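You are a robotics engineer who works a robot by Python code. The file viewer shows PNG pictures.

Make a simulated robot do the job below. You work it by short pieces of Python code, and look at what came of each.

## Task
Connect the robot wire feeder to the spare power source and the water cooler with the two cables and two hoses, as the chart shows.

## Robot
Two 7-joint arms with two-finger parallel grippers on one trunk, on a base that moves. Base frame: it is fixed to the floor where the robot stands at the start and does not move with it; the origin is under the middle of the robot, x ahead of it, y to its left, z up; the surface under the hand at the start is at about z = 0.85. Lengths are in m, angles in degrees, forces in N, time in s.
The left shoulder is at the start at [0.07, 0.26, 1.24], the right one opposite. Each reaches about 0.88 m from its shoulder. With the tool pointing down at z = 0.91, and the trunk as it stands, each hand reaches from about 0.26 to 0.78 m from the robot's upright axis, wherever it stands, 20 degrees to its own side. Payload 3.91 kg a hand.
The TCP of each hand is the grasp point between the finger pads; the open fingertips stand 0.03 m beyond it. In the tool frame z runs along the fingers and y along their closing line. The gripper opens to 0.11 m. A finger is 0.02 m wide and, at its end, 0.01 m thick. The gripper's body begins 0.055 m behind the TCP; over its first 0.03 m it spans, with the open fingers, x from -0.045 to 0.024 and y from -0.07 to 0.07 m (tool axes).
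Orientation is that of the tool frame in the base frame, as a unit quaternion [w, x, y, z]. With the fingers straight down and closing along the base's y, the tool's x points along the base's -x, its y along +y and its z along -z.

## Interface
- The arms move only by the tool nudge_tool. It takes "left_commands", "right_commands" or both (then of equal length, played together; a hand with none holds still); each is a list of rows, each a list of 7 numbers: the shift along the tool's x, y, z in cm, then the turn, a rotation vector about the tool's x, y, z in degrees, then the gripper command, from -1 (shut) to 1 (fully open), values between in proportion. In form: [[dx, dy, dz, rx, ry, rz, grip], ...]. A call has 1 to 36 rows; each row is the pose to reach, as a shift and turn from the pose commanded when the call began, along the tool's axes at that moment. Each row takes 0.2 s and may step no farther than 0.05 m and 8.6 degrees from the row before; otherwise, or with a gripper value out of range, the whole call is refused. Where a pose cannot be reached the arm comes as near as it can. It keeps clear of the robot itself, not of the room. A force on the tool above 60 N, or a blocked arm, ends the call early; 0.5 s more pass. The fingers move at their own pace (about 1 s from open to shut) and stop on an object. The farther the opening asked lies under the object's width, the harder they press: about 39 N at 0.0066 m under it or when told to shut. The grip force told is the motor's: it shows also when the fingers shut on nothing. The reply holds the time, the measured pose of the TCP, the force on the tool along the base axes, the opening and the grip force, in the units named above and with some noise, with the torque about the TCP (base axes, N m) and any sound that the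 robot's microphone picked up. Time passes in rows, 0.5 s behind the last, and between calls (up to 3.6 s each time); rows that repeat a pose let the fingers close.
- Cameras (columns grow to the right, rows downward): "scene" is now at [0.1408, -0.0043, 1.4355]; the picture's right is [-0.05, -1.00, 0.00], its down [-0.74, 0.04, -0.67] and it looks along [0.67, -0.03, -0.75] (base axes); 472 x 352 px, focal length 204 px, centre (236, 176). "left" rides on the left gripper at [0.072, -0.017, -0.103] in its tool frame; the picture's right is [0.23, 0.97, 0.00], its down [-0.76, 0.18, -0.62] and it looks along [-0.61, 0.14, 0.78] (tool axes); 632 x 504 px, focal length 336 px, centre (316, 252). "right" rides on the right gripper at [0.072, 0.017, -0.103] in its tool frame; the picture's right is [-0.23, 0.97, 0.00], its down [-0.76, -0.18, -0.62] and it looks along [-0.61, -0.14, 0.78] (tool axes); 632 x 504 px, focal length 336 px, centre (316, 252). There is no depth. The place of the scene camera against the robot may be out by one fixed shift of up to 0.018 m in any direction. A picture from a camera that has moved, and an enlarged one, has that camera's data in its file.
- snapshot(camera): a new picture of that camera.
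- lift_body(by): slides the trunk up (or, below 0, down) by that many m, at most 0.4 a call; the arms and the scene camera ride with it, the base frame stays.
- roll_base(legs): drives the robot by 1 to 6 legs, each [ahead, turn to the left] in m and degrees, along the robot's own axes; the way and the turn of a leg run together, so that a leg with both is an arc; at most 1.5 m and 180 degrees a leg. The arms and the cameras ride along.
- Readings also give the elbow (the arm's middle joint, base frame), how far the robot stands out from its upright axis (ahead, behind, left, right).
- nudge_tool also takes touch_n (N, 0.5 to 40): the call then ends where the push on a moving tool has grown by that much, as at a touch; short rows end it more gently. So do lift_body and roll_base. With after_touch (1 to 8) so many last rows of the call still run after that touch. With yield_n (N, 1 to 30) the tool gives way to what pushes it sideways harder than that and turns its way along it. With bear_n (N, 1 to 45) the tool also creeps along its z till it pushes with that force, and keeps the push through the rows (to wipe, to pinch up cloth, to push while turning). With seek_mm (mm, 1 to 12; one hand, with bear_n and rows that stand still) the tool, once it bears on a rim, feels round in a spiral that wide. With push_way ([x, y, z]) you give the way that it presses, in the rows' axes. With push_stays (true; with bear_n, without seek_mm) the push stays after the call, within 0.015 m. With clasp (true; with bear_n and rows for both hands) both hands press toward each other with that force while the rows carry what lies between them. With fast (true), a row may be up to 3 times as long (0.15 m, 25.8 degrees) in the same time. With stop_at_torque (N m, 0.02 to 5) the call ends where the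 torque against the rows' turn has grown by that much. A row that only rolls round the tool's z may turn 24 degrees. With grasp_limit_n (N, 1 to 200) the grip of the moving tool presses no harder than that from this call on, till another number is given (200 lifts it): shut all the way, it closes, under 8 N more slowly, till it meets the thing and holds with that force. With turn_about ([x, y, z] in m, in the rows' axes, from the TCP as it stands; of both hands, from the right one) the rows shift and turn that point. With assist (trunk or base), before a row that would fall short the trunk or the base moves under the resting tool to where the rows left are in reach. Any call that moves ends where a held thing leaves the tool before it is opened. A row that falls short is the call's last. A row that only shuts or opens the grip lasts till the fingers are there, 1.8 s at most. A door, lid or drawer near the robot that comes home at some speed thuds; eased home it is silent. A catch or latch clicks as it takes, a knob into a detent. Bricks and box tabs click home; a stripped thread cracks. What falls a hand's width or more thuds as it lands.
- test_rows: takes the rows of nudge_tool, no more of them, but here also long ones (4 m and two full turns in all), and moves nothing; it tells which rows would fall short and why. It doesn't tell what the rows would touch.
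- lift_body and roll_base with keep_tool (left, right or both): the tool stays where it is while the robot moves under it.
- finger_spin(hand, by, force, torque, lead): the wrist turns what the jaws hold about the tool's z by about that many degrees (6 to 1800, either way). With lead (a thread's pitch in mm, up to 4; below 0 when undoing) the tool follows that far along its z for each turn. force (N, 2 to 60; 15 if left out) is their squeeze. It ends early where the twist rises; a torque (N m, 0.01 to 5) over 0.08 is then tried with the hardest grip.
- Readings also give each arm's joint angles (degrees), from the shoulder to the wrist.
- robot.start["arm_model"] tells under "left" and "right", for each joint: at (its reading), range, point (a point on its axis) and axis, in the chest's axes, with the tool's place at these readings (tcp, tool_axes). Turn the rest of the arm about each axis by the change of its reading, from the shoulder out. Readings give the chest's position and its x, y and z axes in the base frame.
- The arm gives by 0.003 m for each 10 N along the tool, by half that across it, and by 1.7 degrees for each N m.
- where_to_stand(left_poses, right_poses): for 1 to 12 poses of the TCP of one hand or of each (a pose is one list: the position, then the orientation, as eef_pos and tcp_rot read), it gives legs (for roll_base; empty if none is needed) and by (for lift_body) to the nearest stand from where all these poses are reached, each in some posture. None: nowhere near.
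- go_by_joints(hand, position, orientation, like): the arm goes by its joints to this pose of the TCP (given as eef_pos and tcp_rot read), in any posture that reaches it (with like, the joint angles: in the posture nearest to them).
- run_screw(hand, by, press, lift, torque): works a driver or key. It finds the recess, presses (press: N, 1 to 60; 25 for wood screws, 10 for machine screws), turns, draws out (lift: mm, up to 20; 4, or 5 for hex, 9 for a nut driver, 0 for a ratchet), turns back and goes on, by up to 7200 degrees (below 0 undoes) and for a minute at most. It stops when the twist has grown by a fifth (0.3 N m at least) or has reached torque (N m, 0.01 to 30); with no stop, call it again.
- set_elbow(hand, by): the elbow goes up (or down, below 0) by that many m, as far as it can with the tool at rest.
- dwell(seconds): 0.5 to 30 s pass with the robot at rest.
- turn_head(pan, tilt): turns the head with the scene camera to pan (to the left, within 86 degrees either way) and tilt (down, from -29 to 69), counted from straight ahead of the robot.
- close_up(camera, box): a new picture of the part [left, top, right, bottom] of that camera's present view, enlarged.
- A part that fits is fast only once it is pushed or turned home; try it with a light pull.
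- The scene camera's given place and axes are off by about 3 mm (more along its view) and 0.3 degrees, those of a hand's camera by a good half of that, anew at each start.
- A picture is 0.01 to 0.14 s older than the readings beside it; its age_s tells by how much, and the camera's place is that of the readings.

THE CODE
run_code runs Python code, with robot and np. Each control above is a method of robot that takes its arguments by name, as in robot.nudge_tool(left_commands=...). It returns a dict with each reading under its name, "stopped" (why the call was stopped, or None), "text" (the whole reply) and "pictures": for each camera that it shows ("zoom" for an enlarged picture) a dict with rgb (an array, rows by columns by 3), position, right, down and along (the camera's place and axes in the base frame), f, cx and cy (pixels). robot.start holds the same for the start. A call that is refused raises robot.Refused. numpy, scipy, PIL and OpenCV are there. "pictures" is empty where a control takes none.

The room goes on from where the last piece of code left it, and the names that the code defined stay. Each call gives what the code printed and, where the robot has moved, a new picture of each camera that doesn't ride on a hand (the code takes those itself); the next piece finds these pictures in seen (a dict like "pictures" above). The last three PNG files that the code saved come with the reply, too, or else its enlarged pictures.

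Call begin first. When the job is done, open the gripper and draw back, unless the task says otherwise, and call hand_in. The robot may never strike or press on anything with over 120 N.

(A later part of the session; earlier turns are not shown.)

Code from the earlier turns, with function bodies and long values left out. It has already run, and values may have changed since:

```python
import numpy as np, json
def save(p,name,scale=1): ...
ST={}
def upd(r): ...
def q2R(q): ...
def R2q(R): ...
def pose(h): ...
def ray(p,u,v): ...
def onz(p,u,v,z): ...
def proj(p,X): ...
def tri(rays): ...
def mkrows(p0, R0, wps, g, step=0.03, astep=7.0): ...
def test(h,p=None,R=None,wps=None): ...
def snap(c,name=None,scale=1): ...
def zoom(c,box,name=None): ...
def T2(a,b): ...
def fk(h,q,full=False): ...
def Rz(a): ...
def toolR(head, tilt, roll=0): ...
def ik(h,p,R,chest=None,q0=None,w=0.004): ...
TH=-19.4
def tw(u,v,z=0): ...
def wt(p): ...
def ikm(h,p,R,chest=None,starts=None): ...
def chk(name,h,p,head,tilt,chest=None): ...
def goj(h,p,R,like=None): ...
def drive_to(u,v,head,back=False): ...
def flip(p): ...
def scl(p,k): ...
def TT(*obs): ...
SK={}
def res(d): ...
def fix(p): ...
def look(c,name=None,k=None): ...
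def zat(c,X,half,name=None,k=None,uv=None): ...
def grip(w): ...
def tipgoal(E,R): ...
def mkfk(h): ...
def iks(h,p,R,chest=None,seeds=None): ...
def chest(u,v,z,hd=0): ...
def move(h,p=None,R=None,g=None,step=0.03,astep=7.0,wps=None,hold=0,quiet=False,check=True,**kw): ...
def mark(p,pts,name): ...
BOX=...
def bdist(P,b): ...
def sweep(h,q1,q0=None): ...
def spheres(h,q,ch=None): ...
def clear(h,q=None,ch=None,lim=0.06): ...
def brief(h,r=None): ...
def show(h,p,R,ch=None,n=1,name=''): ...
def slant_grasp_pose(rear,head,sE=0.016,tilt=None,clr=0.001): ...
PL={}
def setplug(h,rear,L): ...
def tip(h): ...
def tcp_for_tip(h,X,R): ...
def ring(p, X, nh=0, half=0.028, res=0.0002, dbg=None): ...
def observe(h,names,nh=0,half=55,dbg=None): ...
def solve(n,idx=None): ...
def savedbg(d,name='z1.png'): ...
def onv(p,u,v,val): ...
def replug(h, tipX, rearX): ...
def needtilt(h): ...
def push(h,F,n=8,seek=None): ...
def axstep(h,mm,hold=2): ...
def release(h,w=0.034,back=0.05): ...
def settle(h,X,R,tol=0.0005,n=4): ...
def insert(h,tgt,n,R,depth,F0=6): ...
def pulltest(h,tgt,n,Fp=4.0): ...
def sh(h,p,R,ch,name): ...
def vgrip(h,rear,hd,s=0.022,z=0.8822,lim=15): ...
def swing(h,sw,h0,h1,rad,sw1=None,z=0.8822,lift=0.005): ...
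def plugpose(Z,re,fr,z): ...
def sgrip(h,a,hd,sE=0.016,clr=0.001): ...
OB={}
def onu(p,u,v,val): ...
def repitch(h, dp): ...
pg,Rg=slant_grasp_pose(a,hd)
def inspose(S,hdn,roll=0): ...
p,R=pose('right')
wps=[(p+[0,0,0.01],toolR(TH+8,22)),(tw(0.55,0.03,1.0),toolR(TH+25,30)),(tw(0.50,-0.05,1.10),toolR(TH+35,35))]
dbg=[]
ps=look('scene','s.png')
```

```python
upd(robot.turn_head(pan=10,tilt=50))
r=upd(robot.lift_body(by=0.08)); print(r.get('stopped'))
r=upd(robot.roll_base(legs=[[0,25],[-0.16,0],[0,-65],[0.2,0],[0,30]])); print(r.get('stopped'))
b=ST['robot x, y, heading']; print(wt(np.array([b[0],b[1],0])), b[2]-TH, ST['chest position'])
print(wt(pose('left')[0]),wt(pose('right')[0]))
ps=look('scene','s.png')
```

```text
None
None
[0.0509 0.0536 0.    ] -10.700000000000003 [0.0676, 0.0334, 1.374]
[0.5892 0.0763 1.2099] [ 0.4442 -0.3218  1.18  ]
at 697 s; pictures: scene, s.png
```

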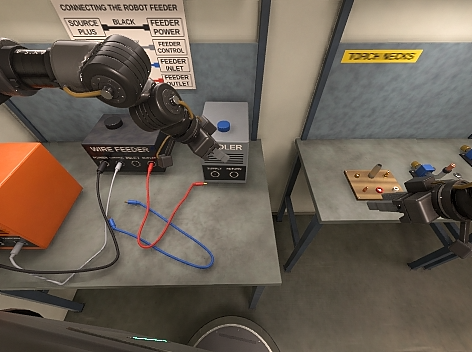

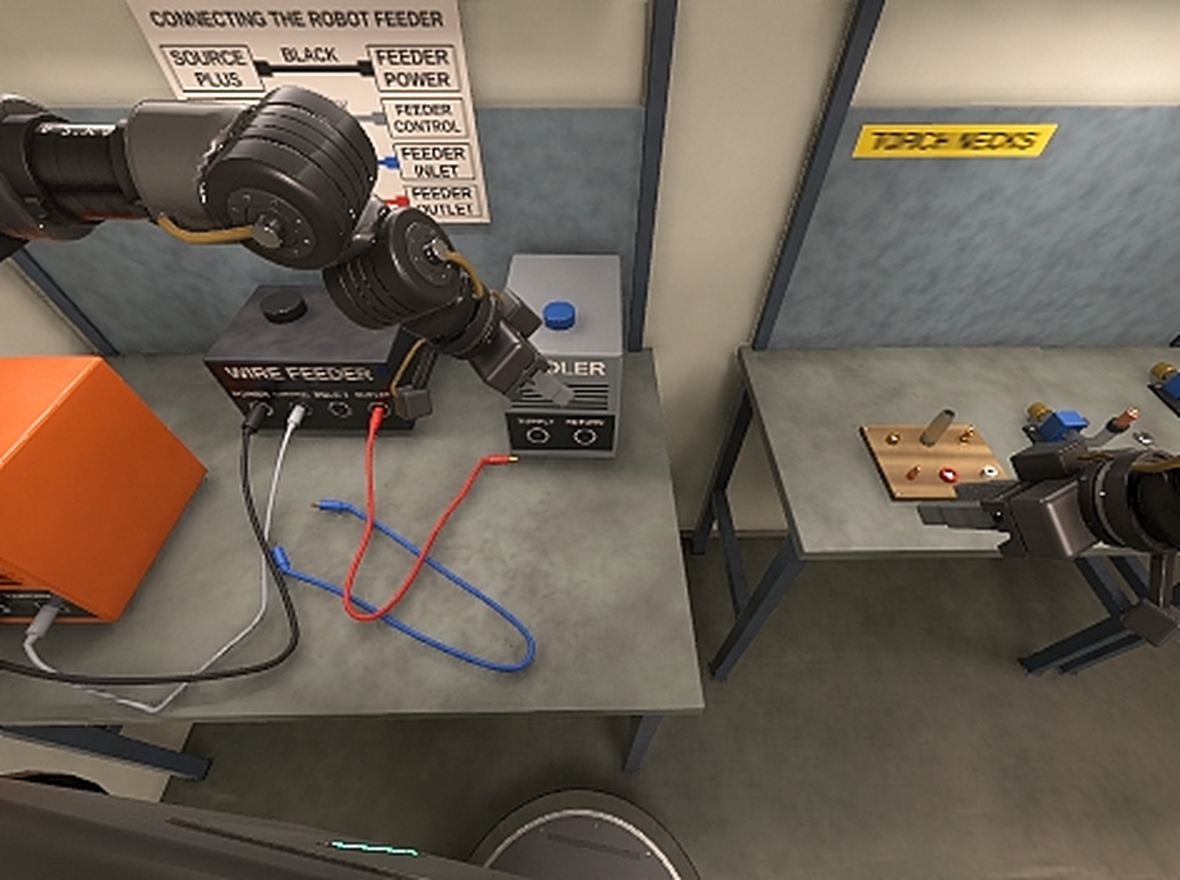

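```python
OB['SUPPLY']=[];OB['RETURN']=[]; dbg=[]
r=move('left',tw(0.62,0.07,1.02),toolR(TH-15,35),g=grip(0.10))
r=move('left',tw(0.66,0.06,0.98),toolR(TH-3,35))
observe('left',['SUPPLY','RETURN'],-3,dbg=dbg)
pl=look('left','l.png')
r=move('left',tw(0.65,0.20,0.99),toolR(TH-50,35))
observe('left',['SUPPLY','RETURN'],-3,dbg=dbg)
savedbg(dbg)
solve('SUPPLY');solve('RETURN')
d=wt(SK['SUPPLY']-SK['RETURN']); print(np.linalg.norm(d), np.degrees(np.arctan2(-d[0],d[1])))
pl2=look('left','l2.png')
```

```text
left t 699.2 tcp(uv) [0.6203 0.0707 1.0191] head -14.9 tilt 35.0 roll -0.2 F(uv) [ 1.1 -0.5 -0.4] T [0.01, 0.01, -0.01] open 0.0996 gf 0.1 J [86, 19, -110, 109, -66, -45, 172] el [0.55 0.32 1.33]
left t 700.1 tcp(uv) [0.6598 0.0588 0.9835] head -3.0 tilt 35.1 roll 0.2 F(uv) [ 0.  -0.7  0. ] T [0.02, -0.01, 0.02] open 0.0996 gf 0.1 J [78, 14, -104, 92, -68, -47, 172] el [0.54 0.29 1.29]
SUPPLY [0.762  0.112  0.9118] r 0.0172 sc 56.3
RETURN [0.7568 0.0302 0.9127] r 0.0168 sc 73.0
left t 702.8 tcp(uv) [0.6505 0.2009 0.9864] head -50.0 tilt 35.0 roll 0.2 F(uv) [ 0.2 -0.   0.6] T [-0.01, 0.02, 0.0] open 0.0996 gf 0.1 J [79, 51, -109, 105, -29, -19, 93] el [0.47 0.52 1.31]
SUPPLY [0.7617 0.106  0.913 ] r 0.0168 sc 60.5
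RETURN [0.7567 0.027  0.9141] r 0.0164 sc 60.9
SUPPLY [0.7565 0.1103 0.9153] [0.7 0.7]
RETURN [0.7538 0.0304 0.915 ] [0.7 0.7]
0.07996454235921943 -1.9712727037780389
at 703 s; pictures: scene, l.png, z1.png, l2.png
```

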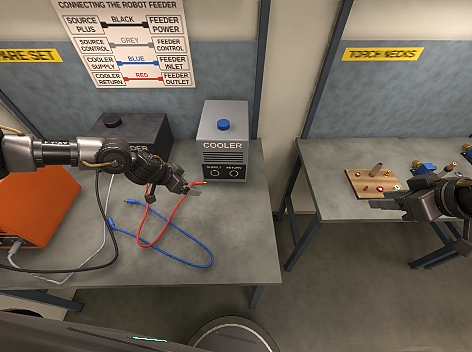

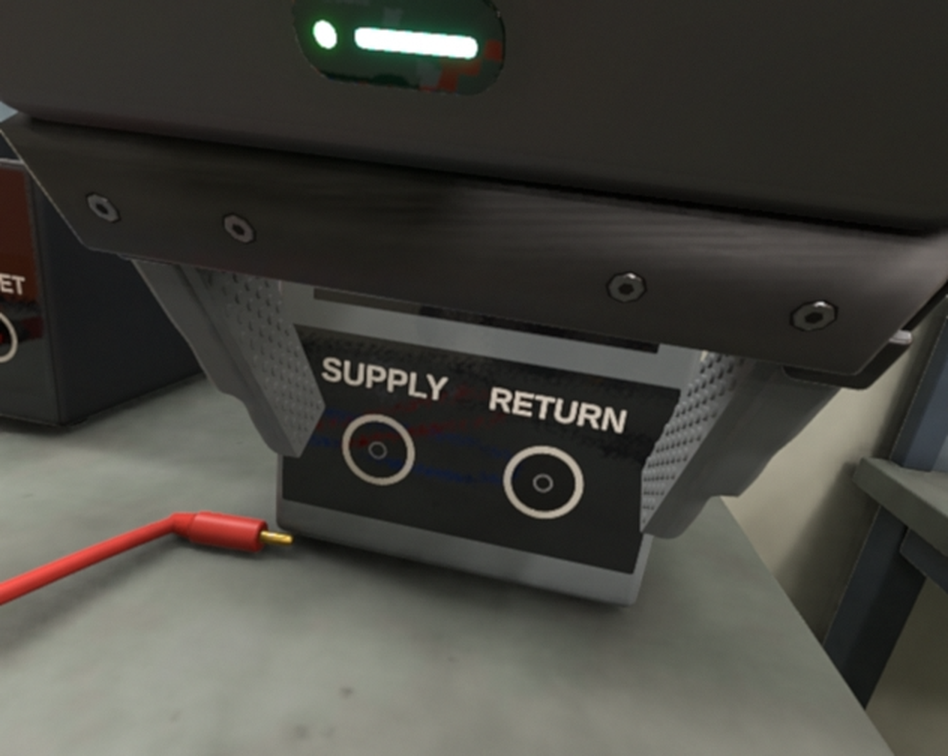

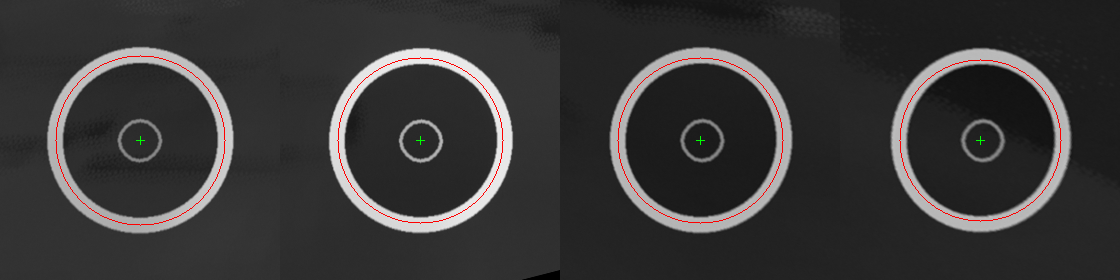

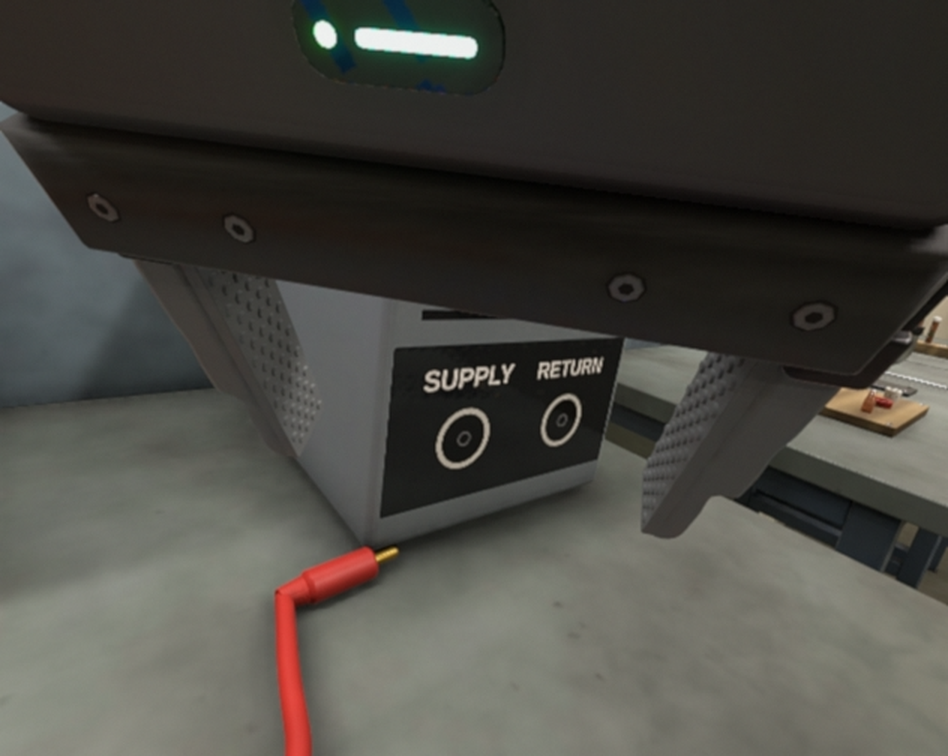

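```python
nC=Rz(TH-2)[:,0]
a,hd=plugpose(pl2,(309,586),(369,561),0.858)
pg,Rg=slant_grasp_pose(a,hd)
r=move('left',pg+[0,0,0.05],Rg,g=grip(0.034))
z=zat('left',a+Rz(TH+hd)[:,0]*0.012,70,'z1.png')
r=move('right',tw(0.58,-0.17,1.02),toolR(TH+58,42),g=grip(0.10))
pr=look('right','r.png')
```

```text
rear [0.7515 0.199  0.858 ] len 0.0329 head -85.8
left t 704.4 tcp(uv) [0.7517 0.1979 0.9324] head -85.9 tilt 32.1 roll 0.0 F(uv) [ 0.7 -0.1 -0.4] T [-0.01, 0.04, 0.02] open 0.0344 gf 0.1 J [78, 29, -118, 52, -31, 32, 53] el [0.53 0.39 1.28]
  clear {'feeder': ('w6', 0.042), 'cooler': ('block', 0.028)}
right t 706.7 tcp(uv) [ 0.5787 -0.1692  1.0192] head 58.1 tilt 41.8 roll -0.1 F(uv) [ 0.5 -0.2 -0.1] T [0.01, 0.02, -0.01] open 0.1005 gf 0.1 J [71, 39, -91, 99, -38, -6, 72] el [ 0.32 -0.48  1.26]
at 707 s; pictures: scene, z1.png, r.png
```

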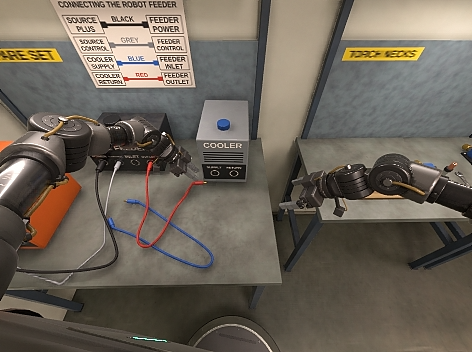

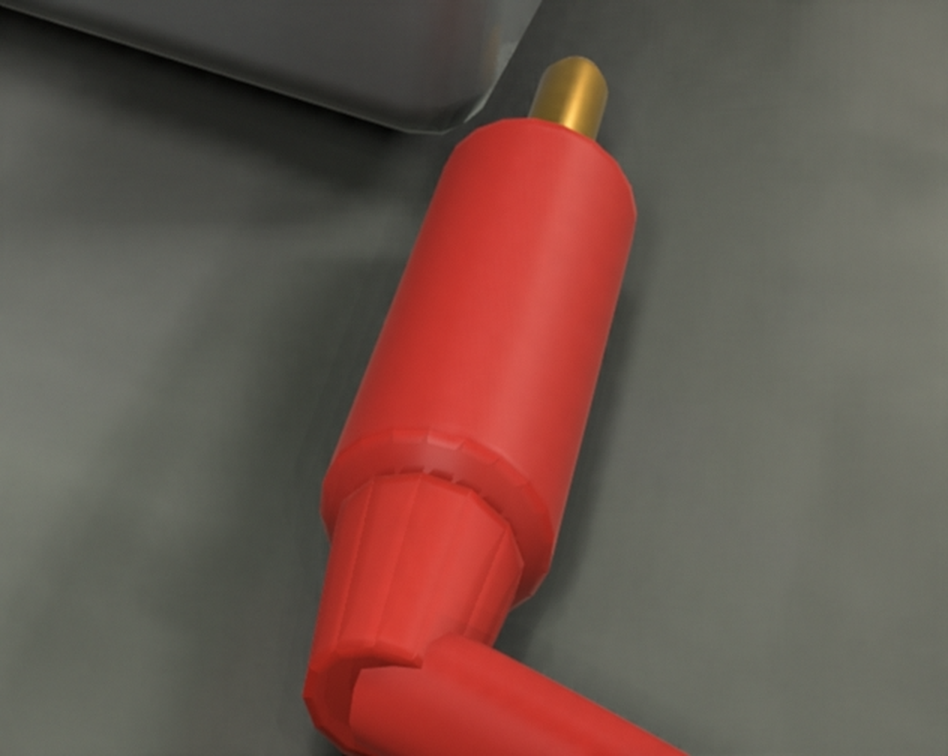

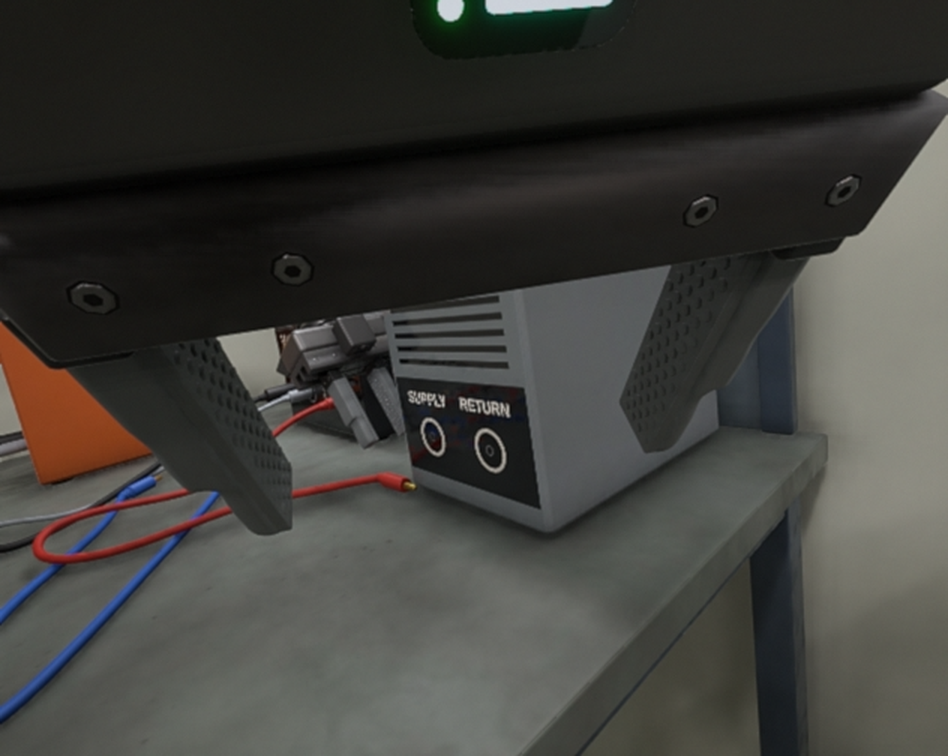

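```python
a,hd=plugpose(z,(438,518),(540,198),0.858)
print(wt(onz(z,440,130,0.858)), wt(onz(z,200,62,0.858)))
pg,Rg=slant_grasp_pose(a,hd)
r=move('left',pg+[0,0,0.03],Rg,step=0.01)
zg=sgrip('left',a,hd)
```

```text
rear [0.7508 0.1994 0.858 ] len 0.0326 head -86.4
[0.7628 0.1623 0.858 ] [0.7842 0.1623 0.858 ]
left t 707.6 tcp(uv) [0.751  0.1981 0.9126] head -86.3 tilt 32.5 roll -0.0 F(uv) [ 0.6 -0.2 -0.9] T [-0.02, -0.01, 0.0] open 0.0344 gf 0.0 J [75, 28, -118, 48, -29, 34, 52] el [0.53 0.38 1.27]
  clear {'feeder': ('w6', 0.034), 'cooler': ('block', 0.028)}
left t 710.0 tcp(uv) [0.7516 0.1989 0.882 ] head -86.5 tilt 31.9 roll 0.1 F(uv) [ 0.8 -0.7  0.3] T [-0.01, -0.02, 0.03] open 0.0344 gf 0.1 J [72, 24, -119, 41, -28, 37, 51] el [0.52 0.36 1.24]
  clear {'feeder': ('w6', 0.027), 'cooler': ('block', 0.028)}
left t 710.9 tcp(uv) [0.752  0.1991 0.8819] head -86.5 tilt 31.9 roll 0.1 F(uv) [-0.2 -0.2  0.2] T [0.03, 0.02, 0.03] open 0.0141 gf 39.0 J [72, 24, -119, 41, -28, 37, 51] el [0.52 0.36 1.24]
  > left_mean force: [0.14, 0.01, 0.0]
  clear {'feeder': ('w6', 0.027), 'cooler': ('block', 0.028)}
at 711 s; pictures: scene, z1.png
```

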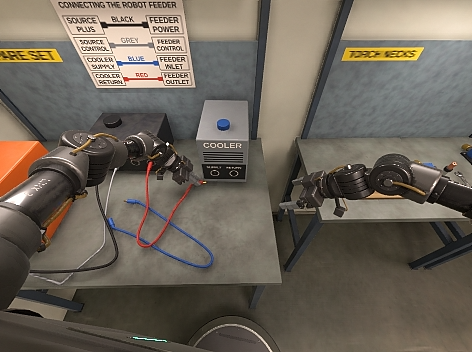

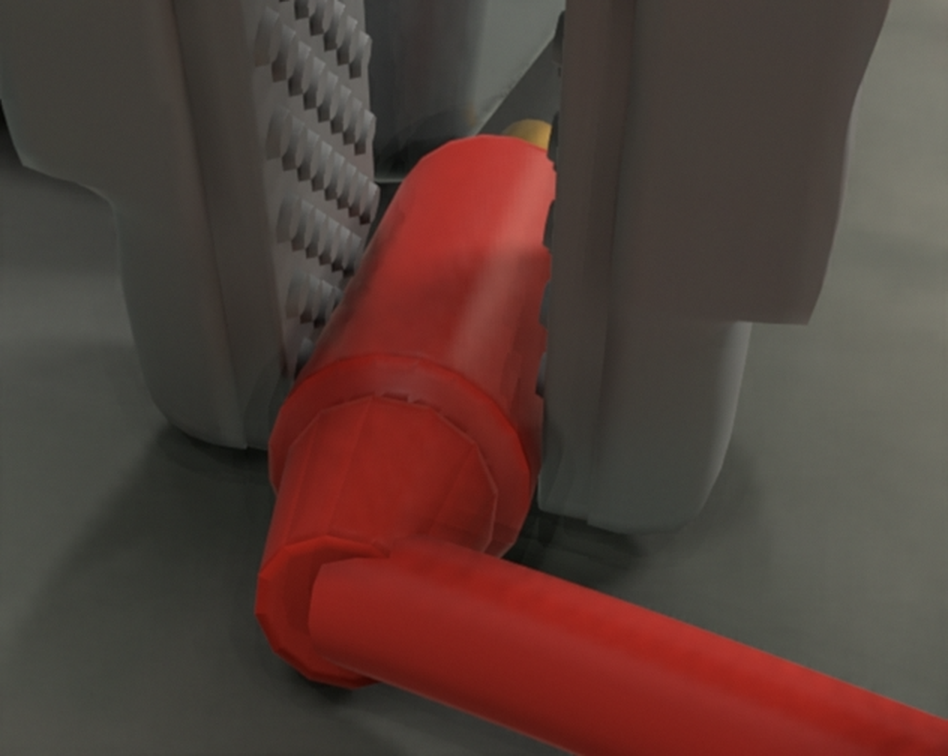

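```python
rear=onz(zg,400,466,0.858); print(wt(rear))
setplug('left',rear,0.050); print(PL['left'],needtilt('left'))
tgt=SK['RETURN'].copy(); tgt[2]=0.9165
Ri=toolR(TH-2,needtilt('left'),-12)
p,R=pose('left')
wps=[(p+tw(-0.01,0.004,0.012),R),(tw(0.69,0.195,0.925),toolR(TH-75,32)),(tw(0.665,0.13,0.94),toolR(TH-42,32,-5)),(tcp_for_tip('left',tgt-nC*0.03,Ri),Ri)]
r=move('left',wps=wps,step=0.012,astep=5)
z=zat('right',tgt-nC*0.03,60,'z1.png'); ps=look('scene','s.png')
```

```text
[0.7532 0.1992 0.858 ]
{'rear': array([0.0127, 0.    , 0.0203]), 'ax': array([-0.8488, -0.    ,  0.5287]), 'tip': array([-0.0298, -0.    ,  0.0467])} 31.916183991873854
left t 716.2 tcp(uv) [0.6753 0.0384 0.9409] head -1.8 tilt 32.3 roll -11.9 F(uv) [-0.4  0.9 -0.6] T [0.03, 0.05, -0.1] open 0.0141 gf 39.2 J [67, 20, -93, 86, -49, -46, 151] el [0.52 0.33 1.23]
at 718 s; pictures: scene, z1.png, s.png
```

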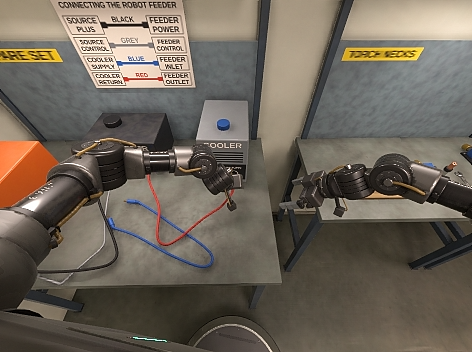

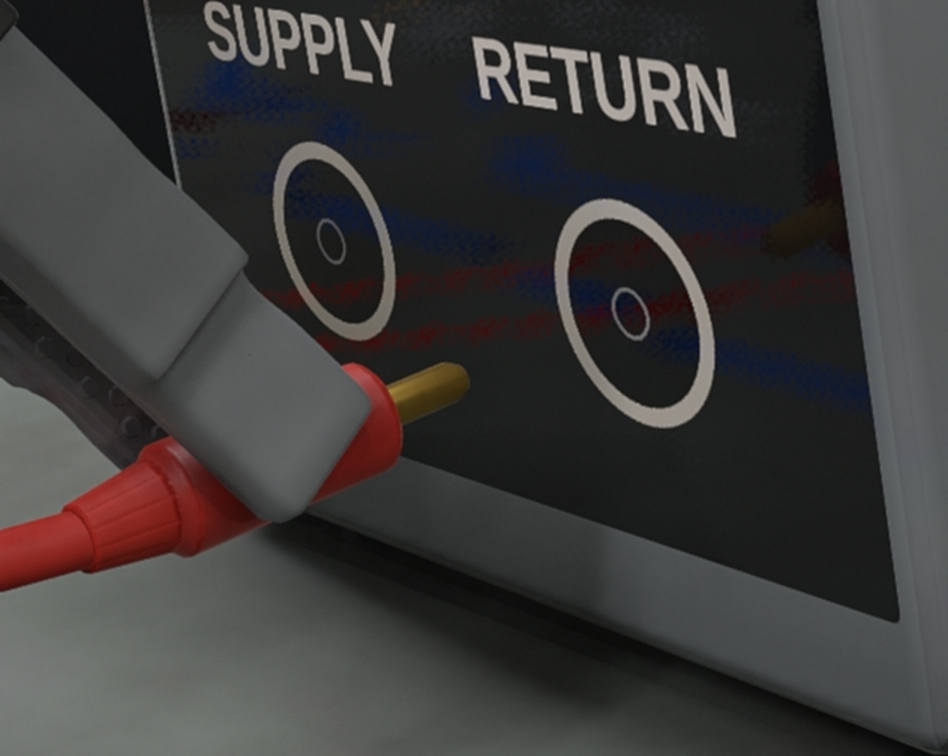

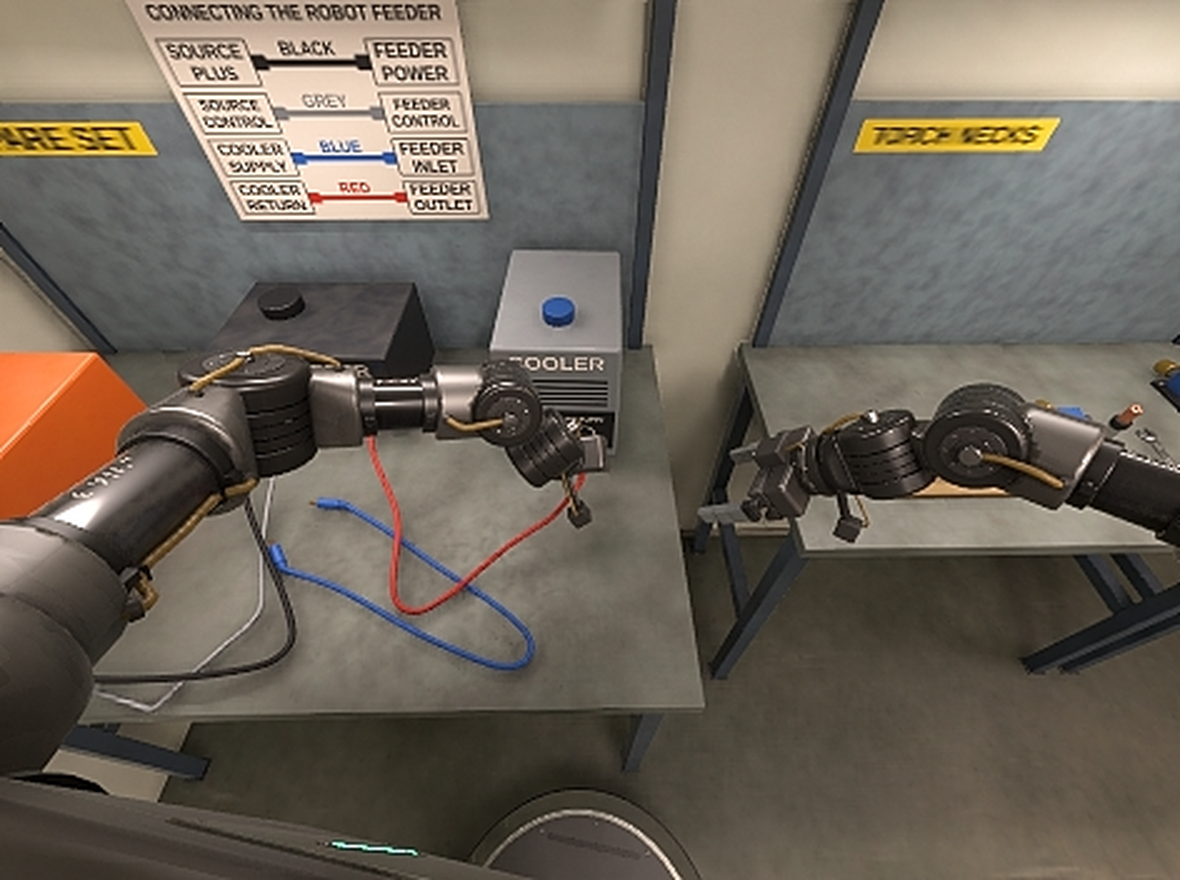

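```python
print(proj(z,tip('left')), proj(z,tgt), proj(z,tip('left')-pose('left')[1]@PL['left']['ax']*0.05))
r=move('left',tcp_for_tip('left',tgt-nC*0.012,Ri),Ri,step=0.005,touch_n=4)
settle('left',tgt-nC*0.005,Ri)
z=zat('right',tgt-nC*0.008,26,'z1.png'); zl=zat('left',tgt,50,'z2.png')
print(proj(z,tip('left')), proj(z,tgt), proj(zl,tip('left')), proj(zl,tgt))
```

```text
[474.6179 367.9212] [623.5908 311.8471] [187.6138 489.0985]
left t 723.9 tcp(uv) [0.6911 0.0372 0.9392] head -2.1 tilt 32.3 roll -12.1 F(uv) [ 1.2  0.9 -0.2] T [0.01, 0.02, -0.08] open 0.0141 gf 39.3 J [68, 19, -94, 82, -47, -43, 148] el [0.52 0.33 1.23]
  clear {'cooler': ('block', 0.058)}
settled 3 [1.1 1.5 0.6]
[503.8743 350.8644] [563.1158 343.933 ] [441.0103 384.5391] [472.5705 377.452 ]
at 729 s; pictures: scene, z1.png, z2.png
```

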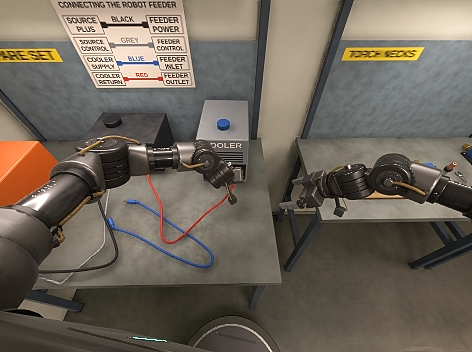

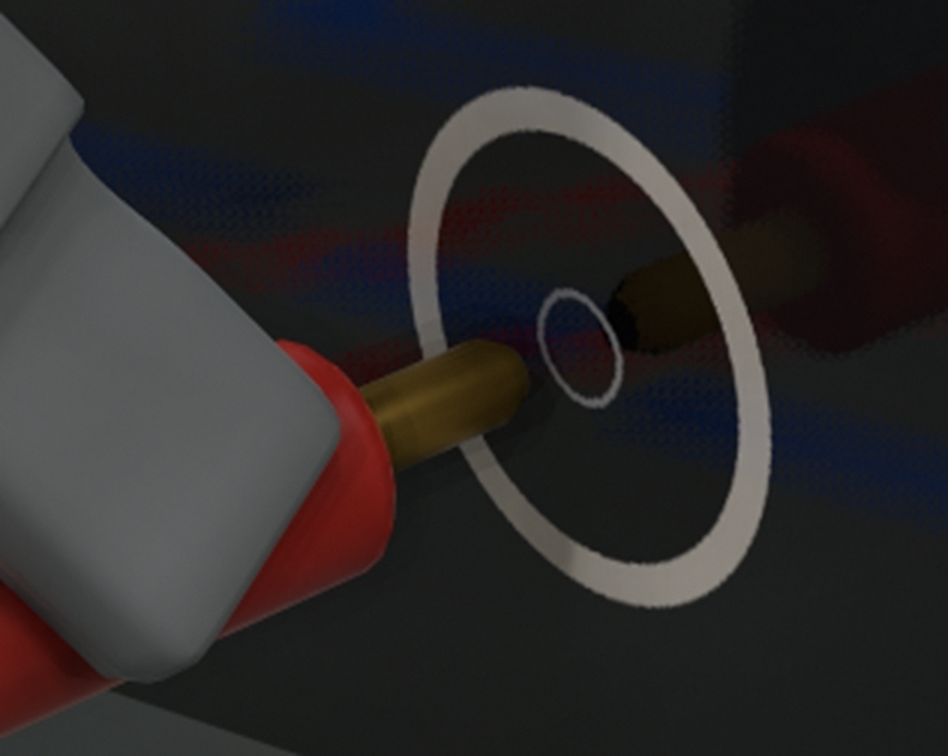

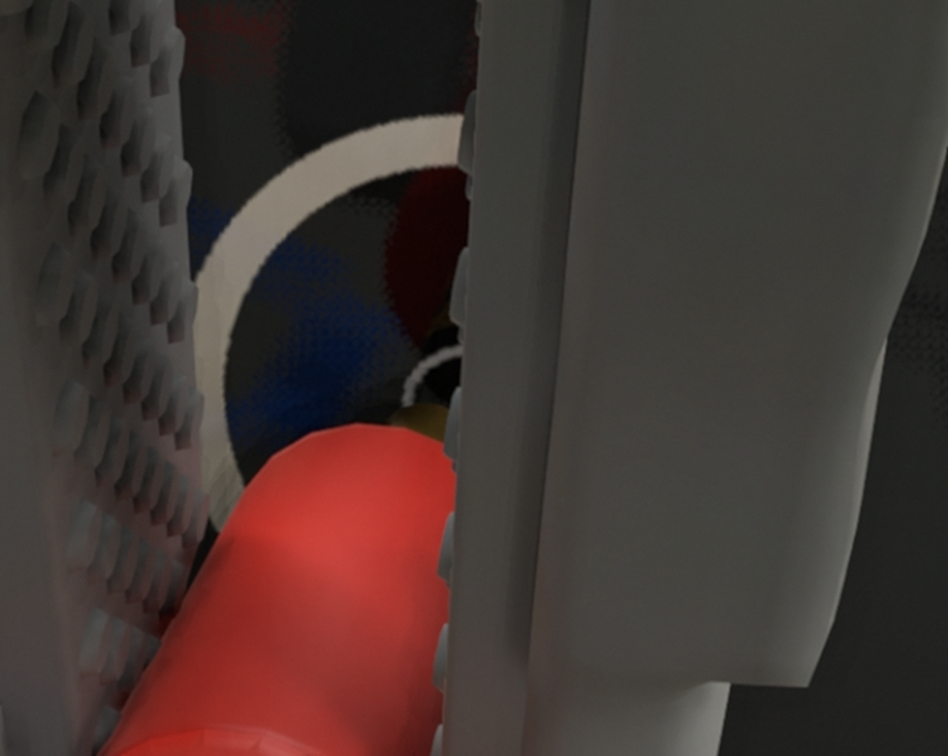

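```python
t0=tip('left'); X=t0+tw(0,-0.0011,0)
p,R=pose('left')
r=move('left',p+(X-t0),R,step=0.002,hold=2,touch_n=4); print(np.round(wt(tip('left')-tgt)*1000,1))
r=insert('left',tgt,nC,Ri,0.016)
z=zat('right',tgt-nC*0.008,26,'z1.png')
```

```text
left t 729.7 tcp(uv) [0.6999 0.0376 0.939 ] head -2.1 tilt 32.9 roll -11.7 F(uv) [ 0.2  1.2 -0.2] T [0.03, -0.01, -0.1] open 0.0141 gf 39.1 J [68, 19, -94, 80, -46, -42, 147] el [0.52 0.32 1.23]
  > left_mean force: [0.6, 0.5, -0.78]
  clear {'cooler': ('block', 0.049)}
[-3.9  0.7 -0.5]
left t 734.3 tcp(uv) [0.7154 0.0347 0.9391] head -2.1 tilt 32.7 roll -11.8 F(uv) [ 0.5 -0.7 -1.1] T [0.02, 0.05, -0.14] open 0.0141 gf 39.0 J [68, 18, -94, 76, -45, -40, 144] el [0.52 0.32 1.23]
  STOPPED: stopped in row 20 (left hand): the force on the tool changed by as much as was asked; the commanded pose now lies on the row's line, as far along as the tool got
  clear {'cooler': ('block', 0.034)}
tip-tgt [11.4 -2.3 -0.6]
at 734 s; pictures: scene, z1.png
```

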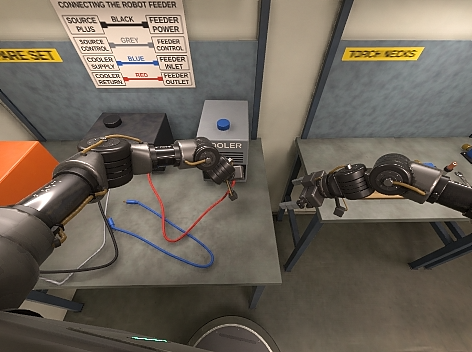

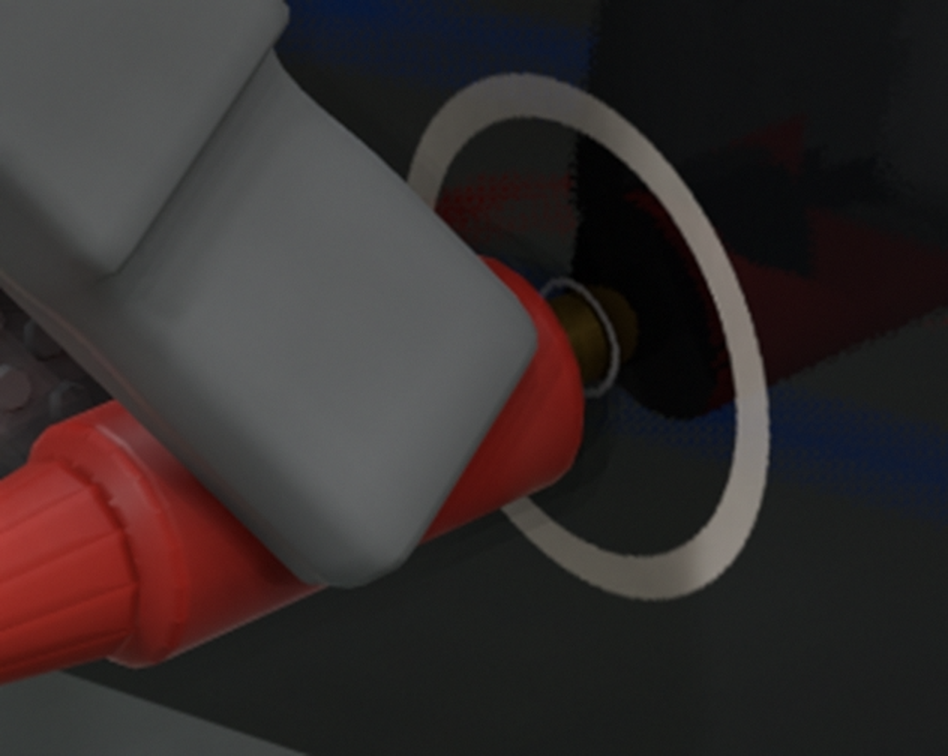

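```python
r=push('left',22,n=10); print(np.round(wt(tip('left')-tgt)*1000,1))
z=zat('right',tgt-nC*0.008,26,'z1.png')
```

```text
left t 736.5 tcp(uv) [0.7215 0.0351 0.9408] head -2.1 tilt 31.8 roll -11.5 F(uv) [-21.4   4.    0.8] T [0.2, 0.3, 0.0] open 0.0141 gf 38.7 J [69, 17, -93, 73, -46, -38, 142] el [0.52 0.31 1.23]
  > left_mean force: [-13.13, 7.63, 0.82]
  > heard: snap
  clear {'cooler': ('block', 0.027)}
[17.2 -2.   0.3]
at 737 s; pictures: scene, z1.png
```

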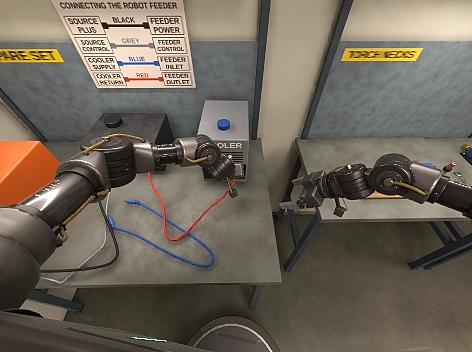

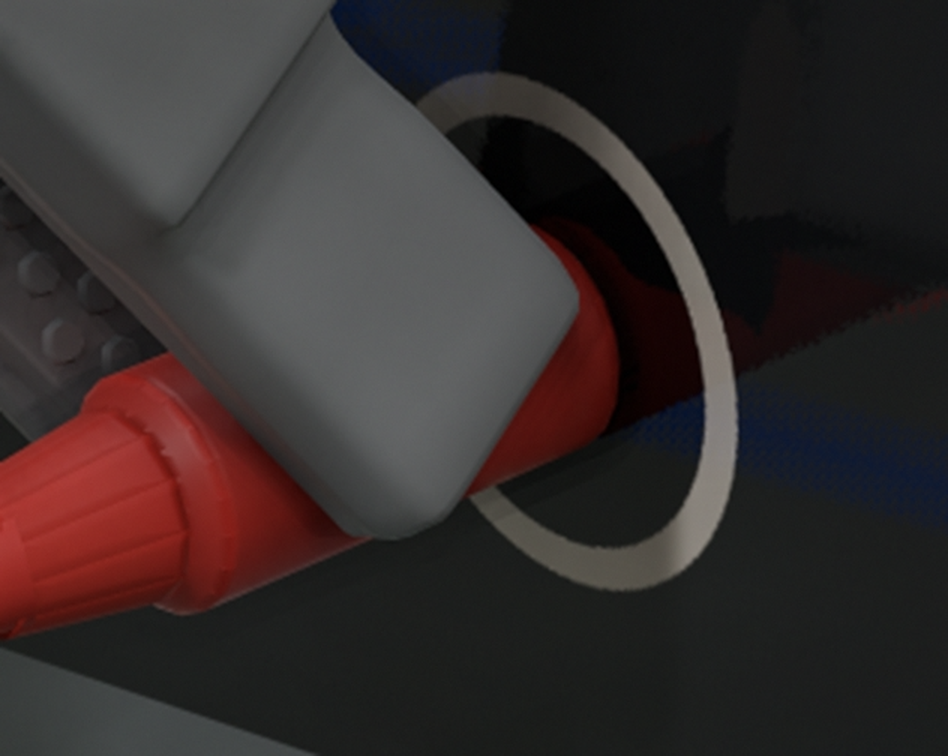

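```python
ok=pulltest('left',tgt,nC,4.0); print(ok)
print(np.round(wt(tip('left')-tgt)*1000,1))
if ok:
    r=release('left',w=0.030,back=0.06)
z=zat('right',tgt-nC*0.02,50,'z1.png')
```

```text
pull -14.6 F [-14.5   3.2   0.5] depth 17.3 []
  pull -6.5 F [-6.5  1.3  0.9] depth 17.2 []
  pull 0.6 F [ 0.6 -1.3 -0.3] depth 16.6 []
  pull 3.9 F [ 3.9 -1.7 -1.3] depth 16.5 []
  pull 5.4 F [ 5.3 -2.9 -1.5] depth 16.5 []
  relaxed 0.4
True
[16.5 -1.2 -0.3]
left t 741.9 tcp(uv) [0.7207 0.0356 0.9389] head -2.1 tilt 32.9 roll -11.8 F(uv) [0.8 0.3 0. ] T [-0.02, 0.01, 0.0] open 0.03 gf 0.0 J [68, 18, -93, 75, -45, -40, 142] el [0.52 0.32 1.23]
  > left_mean force: [-0.28, -0.03, 0.05]
  clear {'cooler': ('block', 0.029)}
left t 744.8 tcp(uv) [0.6892 0.0472 0.9893] head -2.2 tilt 32.8 roll -11.8 F(uv) [-0.   0.7  0.8] T [0.02, 0.0, -0.03] open 0.03 gf 0.0 J [71, 22, -89, 89, -58, -44, 154] el [0.53 0.34 1.25]
at 745 s; pictures: scene, z1.png
```

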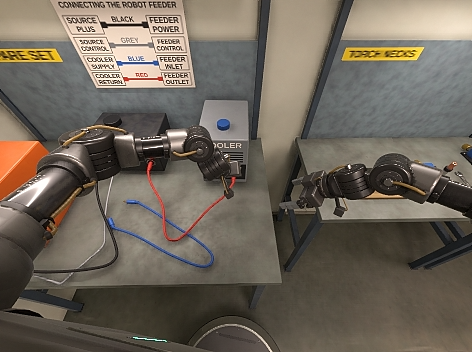

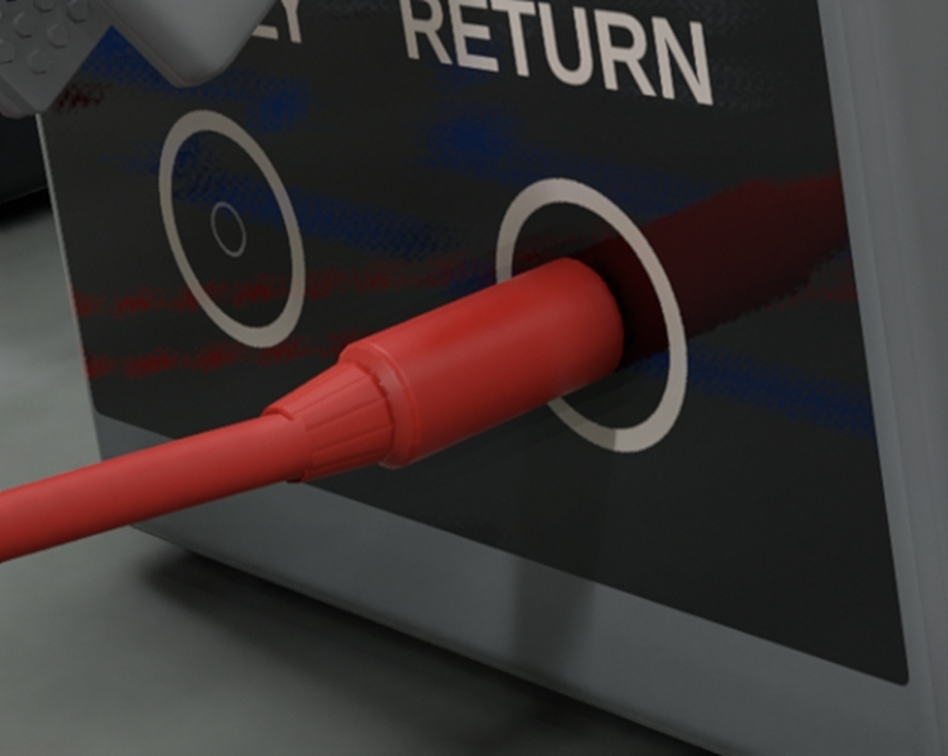

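```python
r=move('left',wps=[(tw(0.64,0.12,1.05),toolR(TH-10,32,-8)),(tw(0.62,0.44,1.06),toolR(TH+10,20))],g=grip(0.09))
pl=look('left','l.png'); ps=look('scene','s.png')
```

```text
left t 748.4 tcp(uv) [0.6173 0.4401 1.0593] head 10.0 tilt 19.9 roll -0.3 F(uv) [1.  0.5 0.2] T [0.01, -0.03, 0.01] open 0.0899 gf 0.1 J [81, 71, -90, 112, -73, -23, 149] el [0.38 0.61 1.34]
at 748 s; pictures: scene, l.png, s.png
```

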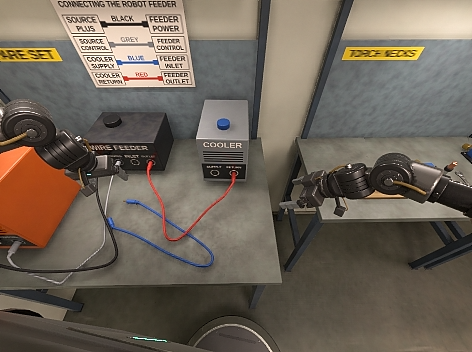

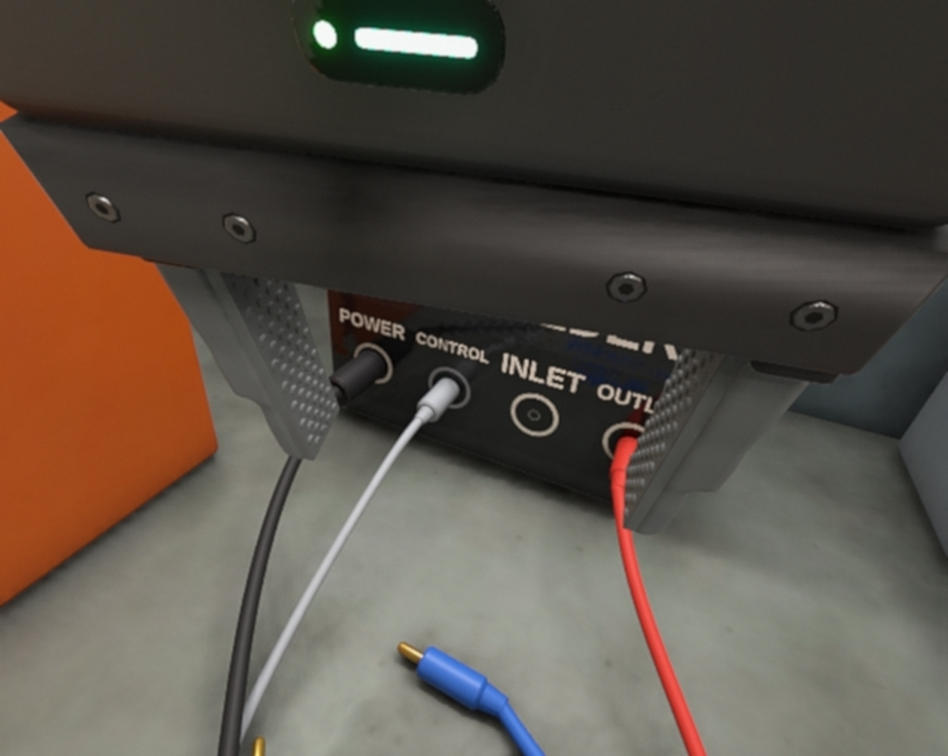

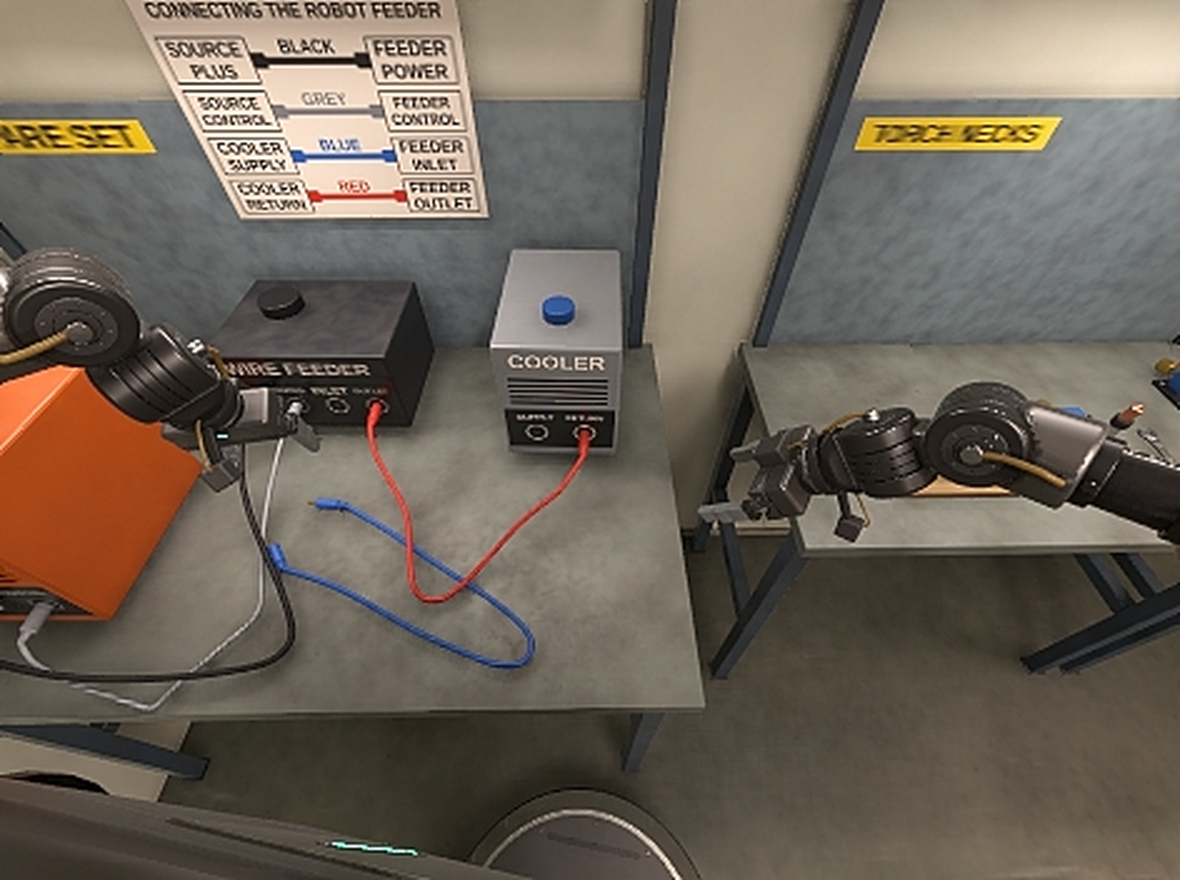

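```python
a1,h1=plugpose(pl,(483,690),(425,660),0.858)
for nm,px,zz in [('b2 rear',(280,565),0.858),('b2 front',(275,546),0.858),('apex',(525,661),0.854),('b1 strand',(500,605),0.854),('b1 strand',(440,568),0.854),('red apex',(432,600),0.86),('b2 strand',(420,635),0.854),('black loop',(292,650),0.855)]:
    print(nm,wt(onz(ps,*px,zz)))
pg,Rg=slant_grasp_pose(a1,h1)
for ch in [(0.05,0.054,1.36,15),(0.05,0.2,1.34,0),(0.05,0.25,1.34,0),(0.05,0.25,1.34,8),(0.05,0.2,1.34,10)]:
    c=chest(*ch); print(ch)
    show('right',pg,Rg,c,name=' grip')
    show('right',*slant_grasp_pose(tw(0.51,0.38,0.858),85),c,name=' front')
    show('right',*inspose(SK['SUPPLY'],-2,12),c,name=' sup')
    show('left',*inspose(tw(0.824,0.463,0.916),-1),c,name=' inlet')
    show('left',*slant_grasp_pose(tw(0.68,0.23,0.858),-30),c,name=' b2')
```

```text
rear [0.6547 0.4328 0.858 ] len 0.0341 head 88.3
b2 rear [0.543  0.4856 0.858 ]
b2 front [0.5748 0.5051 0.858 ]
apex [0.4017 0.1118 0.854 ]
b1 strand [0.4785 0.1524 0.854 ]
b1 strand [0.5367 0.2476 0.854 ]
red apex [0.4848 0.2485 0.86  ]
b2 strand [0.4379 0.2577 0.854 ]
black loop [0.4201 0.4251 0.855 ]
(0.05, 0.054, 1.36, 15)
 grip right none
 front right none
 sup right m30 [ 55.  18. -67.  77. -53. -56. 134.] el [ 0.51 -0.18  1.16] {'cooler': ('block', 0.042)}
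 inlet left m8 [ 63.  -3.  11.  10.  -0. -43. -21.] el [0.39 0.4  1.22] {'feeder': ('block', 0.032)}
 b2 left m19 [ 61.   7. -85.  53. -39. -18.  75.] el [0.37 0.42 1.18] {}
(0.05, 0.2, 1.34, 0)
 grip right none
 front right m5 [ 57.  -7. -87.  67. -49. -20.  60.] el [0.43 0.01 1.14] {}
 sup right m31 [ 65.  19. -83.  77. -49. -40. 133.] el [ 0.46 -0.15  1.19] {'cooler': ('block', 0.042)}
 inlet left m39 [ 73.  27. -93.  62. -45. -25. 115.] el [0.45 0.6  1.24] {'feeder': ('block', 0.031)}
 b2 left m25 [ 59.  13. -82.  70. -42. -35.  93.] el [0.44 0.51 1.15] {}
(0.05, 0.25, 1.34, 0)
 grip right none
 front right m13 [ 57.   1. -87.  76. -50. -21.  62.] el [0.44 0.01 1.14] {}
 sup right m37 [ 66.  25. -85.  81. -47. -37. 131.] el [ 0.45 -0.14  1.2 ] {'cooler': ('block', 0.042)}
 inlet left m34 [ 67.  22. -80.  60. -49. -34. 110.] el [0.46 0.62 1.21] {'source': ('elbow', 0.045), 'feeder': ('block', 0.031)}
 b2 left m17 [ 58.   5. -80.  64. -42. -38.  91.] el [0.45 0.52 1.15] {}
(0.05, 0.25, 1.34, 8)
 grip right m1 [  73.  -11. -121.   36.  -29.   23.   73.] el [0.48 0.15 1.22] {}
 front right m23 [ 57.  11. -87.  86. -48. -24.  68.] el [0.48 0.   1.14] {}
 sup right m35 [ 64.  37. -83.  90. -48. -40. 137.] el [ 0.47 -0.16  1.2 ] {'cooler': ('block', 0.042)}
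 inlet left m20 [ 66.   8. -72.  44. -46. -34.  94.] el [0.43 0.59 1.2 ] {'feeder': ('block', 0.031)}
 b2 left m5 [ 56.  -7. -75.  50. -40. -36.  76.] el [0.4  0.49 1.14] {}
(0.05, 0.2, 1.34, 10)
 grip right none
 front right m18 [ 57.   6. -86.  80. -48. -25.  69.] el [0.48 0.   1.14] {}
 sup right m32 [ 61.  33. -78.  89. -52. -45. 139.] el [ 0.49 -0.17  1.19] {'cooler': ('block', 0.042)}
 inlet left m21 [ 68.   9. -75.  41. -45. -28.  91.] el [0.42 0.56 1.21] {'feeder': ('block', 0.031)}
 b2 left m10 [ 58.  -2. -79.  54. -41. -32.  79.] el [0.4  0.48 1.15] {}
at 748 s; pictures: none, as the robot has not moved
```

```python
c=chest(0.07,0.27,1.34,22)
show('right',pg,Rg,c,name=' grip'); show('right',*inspose(SK['SUPPLY'],-2,12),c,name=' sup'); show('left',tw(0.56,0.36,1.08),toolR(TH-45,35),c,name=' view')
r=move('left',tw(0.53,0.16,1.22),toolR(TH-48,40),g=grip(0.09))
r=move('right',tw(0.47,-0.27,1.20),toolR(TH+30,35),g=grip(0.034))
upd(robot.turn_head(pan=-22,tilt=50))
r=upd(robot.roll_base(legs=[[0,-20],[-0.16,0],[0,72],[0.205,0],[0,-19]])); print(r.get('stopped'))
b=ST['robot x, y, heading']; print(wt(np.array([b[0],b[1],0])), b[2]-TH, ST['chest position'])
print(wt(pose('left')[0]),wt(pose('right')[0]))
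ps=look('scene','s.png')
```

```text
grip right m32 [ 64.  20. -90.  71. -43.  -7.  64.] el [0.58 0.08 1.18] {}
 sup right m33 [ 40.  58. -58. 108. -51. -47. 138.] el [ 0.49 -0.17  1.18] {'cooler': ('block', 0.042)}
 view left m19 [ 83.   7. -89. 102. -59. -21. 110.] el [0.38 0.69 1.3 ] {}
left t 751.2 tcp(uv) [0.5334 0.1589 1.2191] head -47.6 tilt 39.7 roll 0.2 F(uv) [0.6 0.7 0.3] T [0.01, 0.03, -0.03] open 0.0899 gf 0.0 J [123, 47, -119, 144, -47, -23, 143] el [0.45 0.5  1.51]
right t 753.4 tcp(uv) [ 0.4703 -0.2689  1.2015] head 30.1 tilt 34.9 roll -0.0 F(uv) [1.3 0.7 0. ] T [0.01, -0.02, 0.0] open 0.0505 gf 0.0 J [97, 58, -85, 136, -68, -12, 128] el [ 0.24 -0.56  1.4 ]
None
[0.0707 0.2666 0.    ] 21.799999999999997 [0.1585, 0.2298, 1.3669]
[0.4206 0.6176 1.218 ] [0.5982 0.2226 1.2005]
at 764 s; pictures: scene, s.png
```

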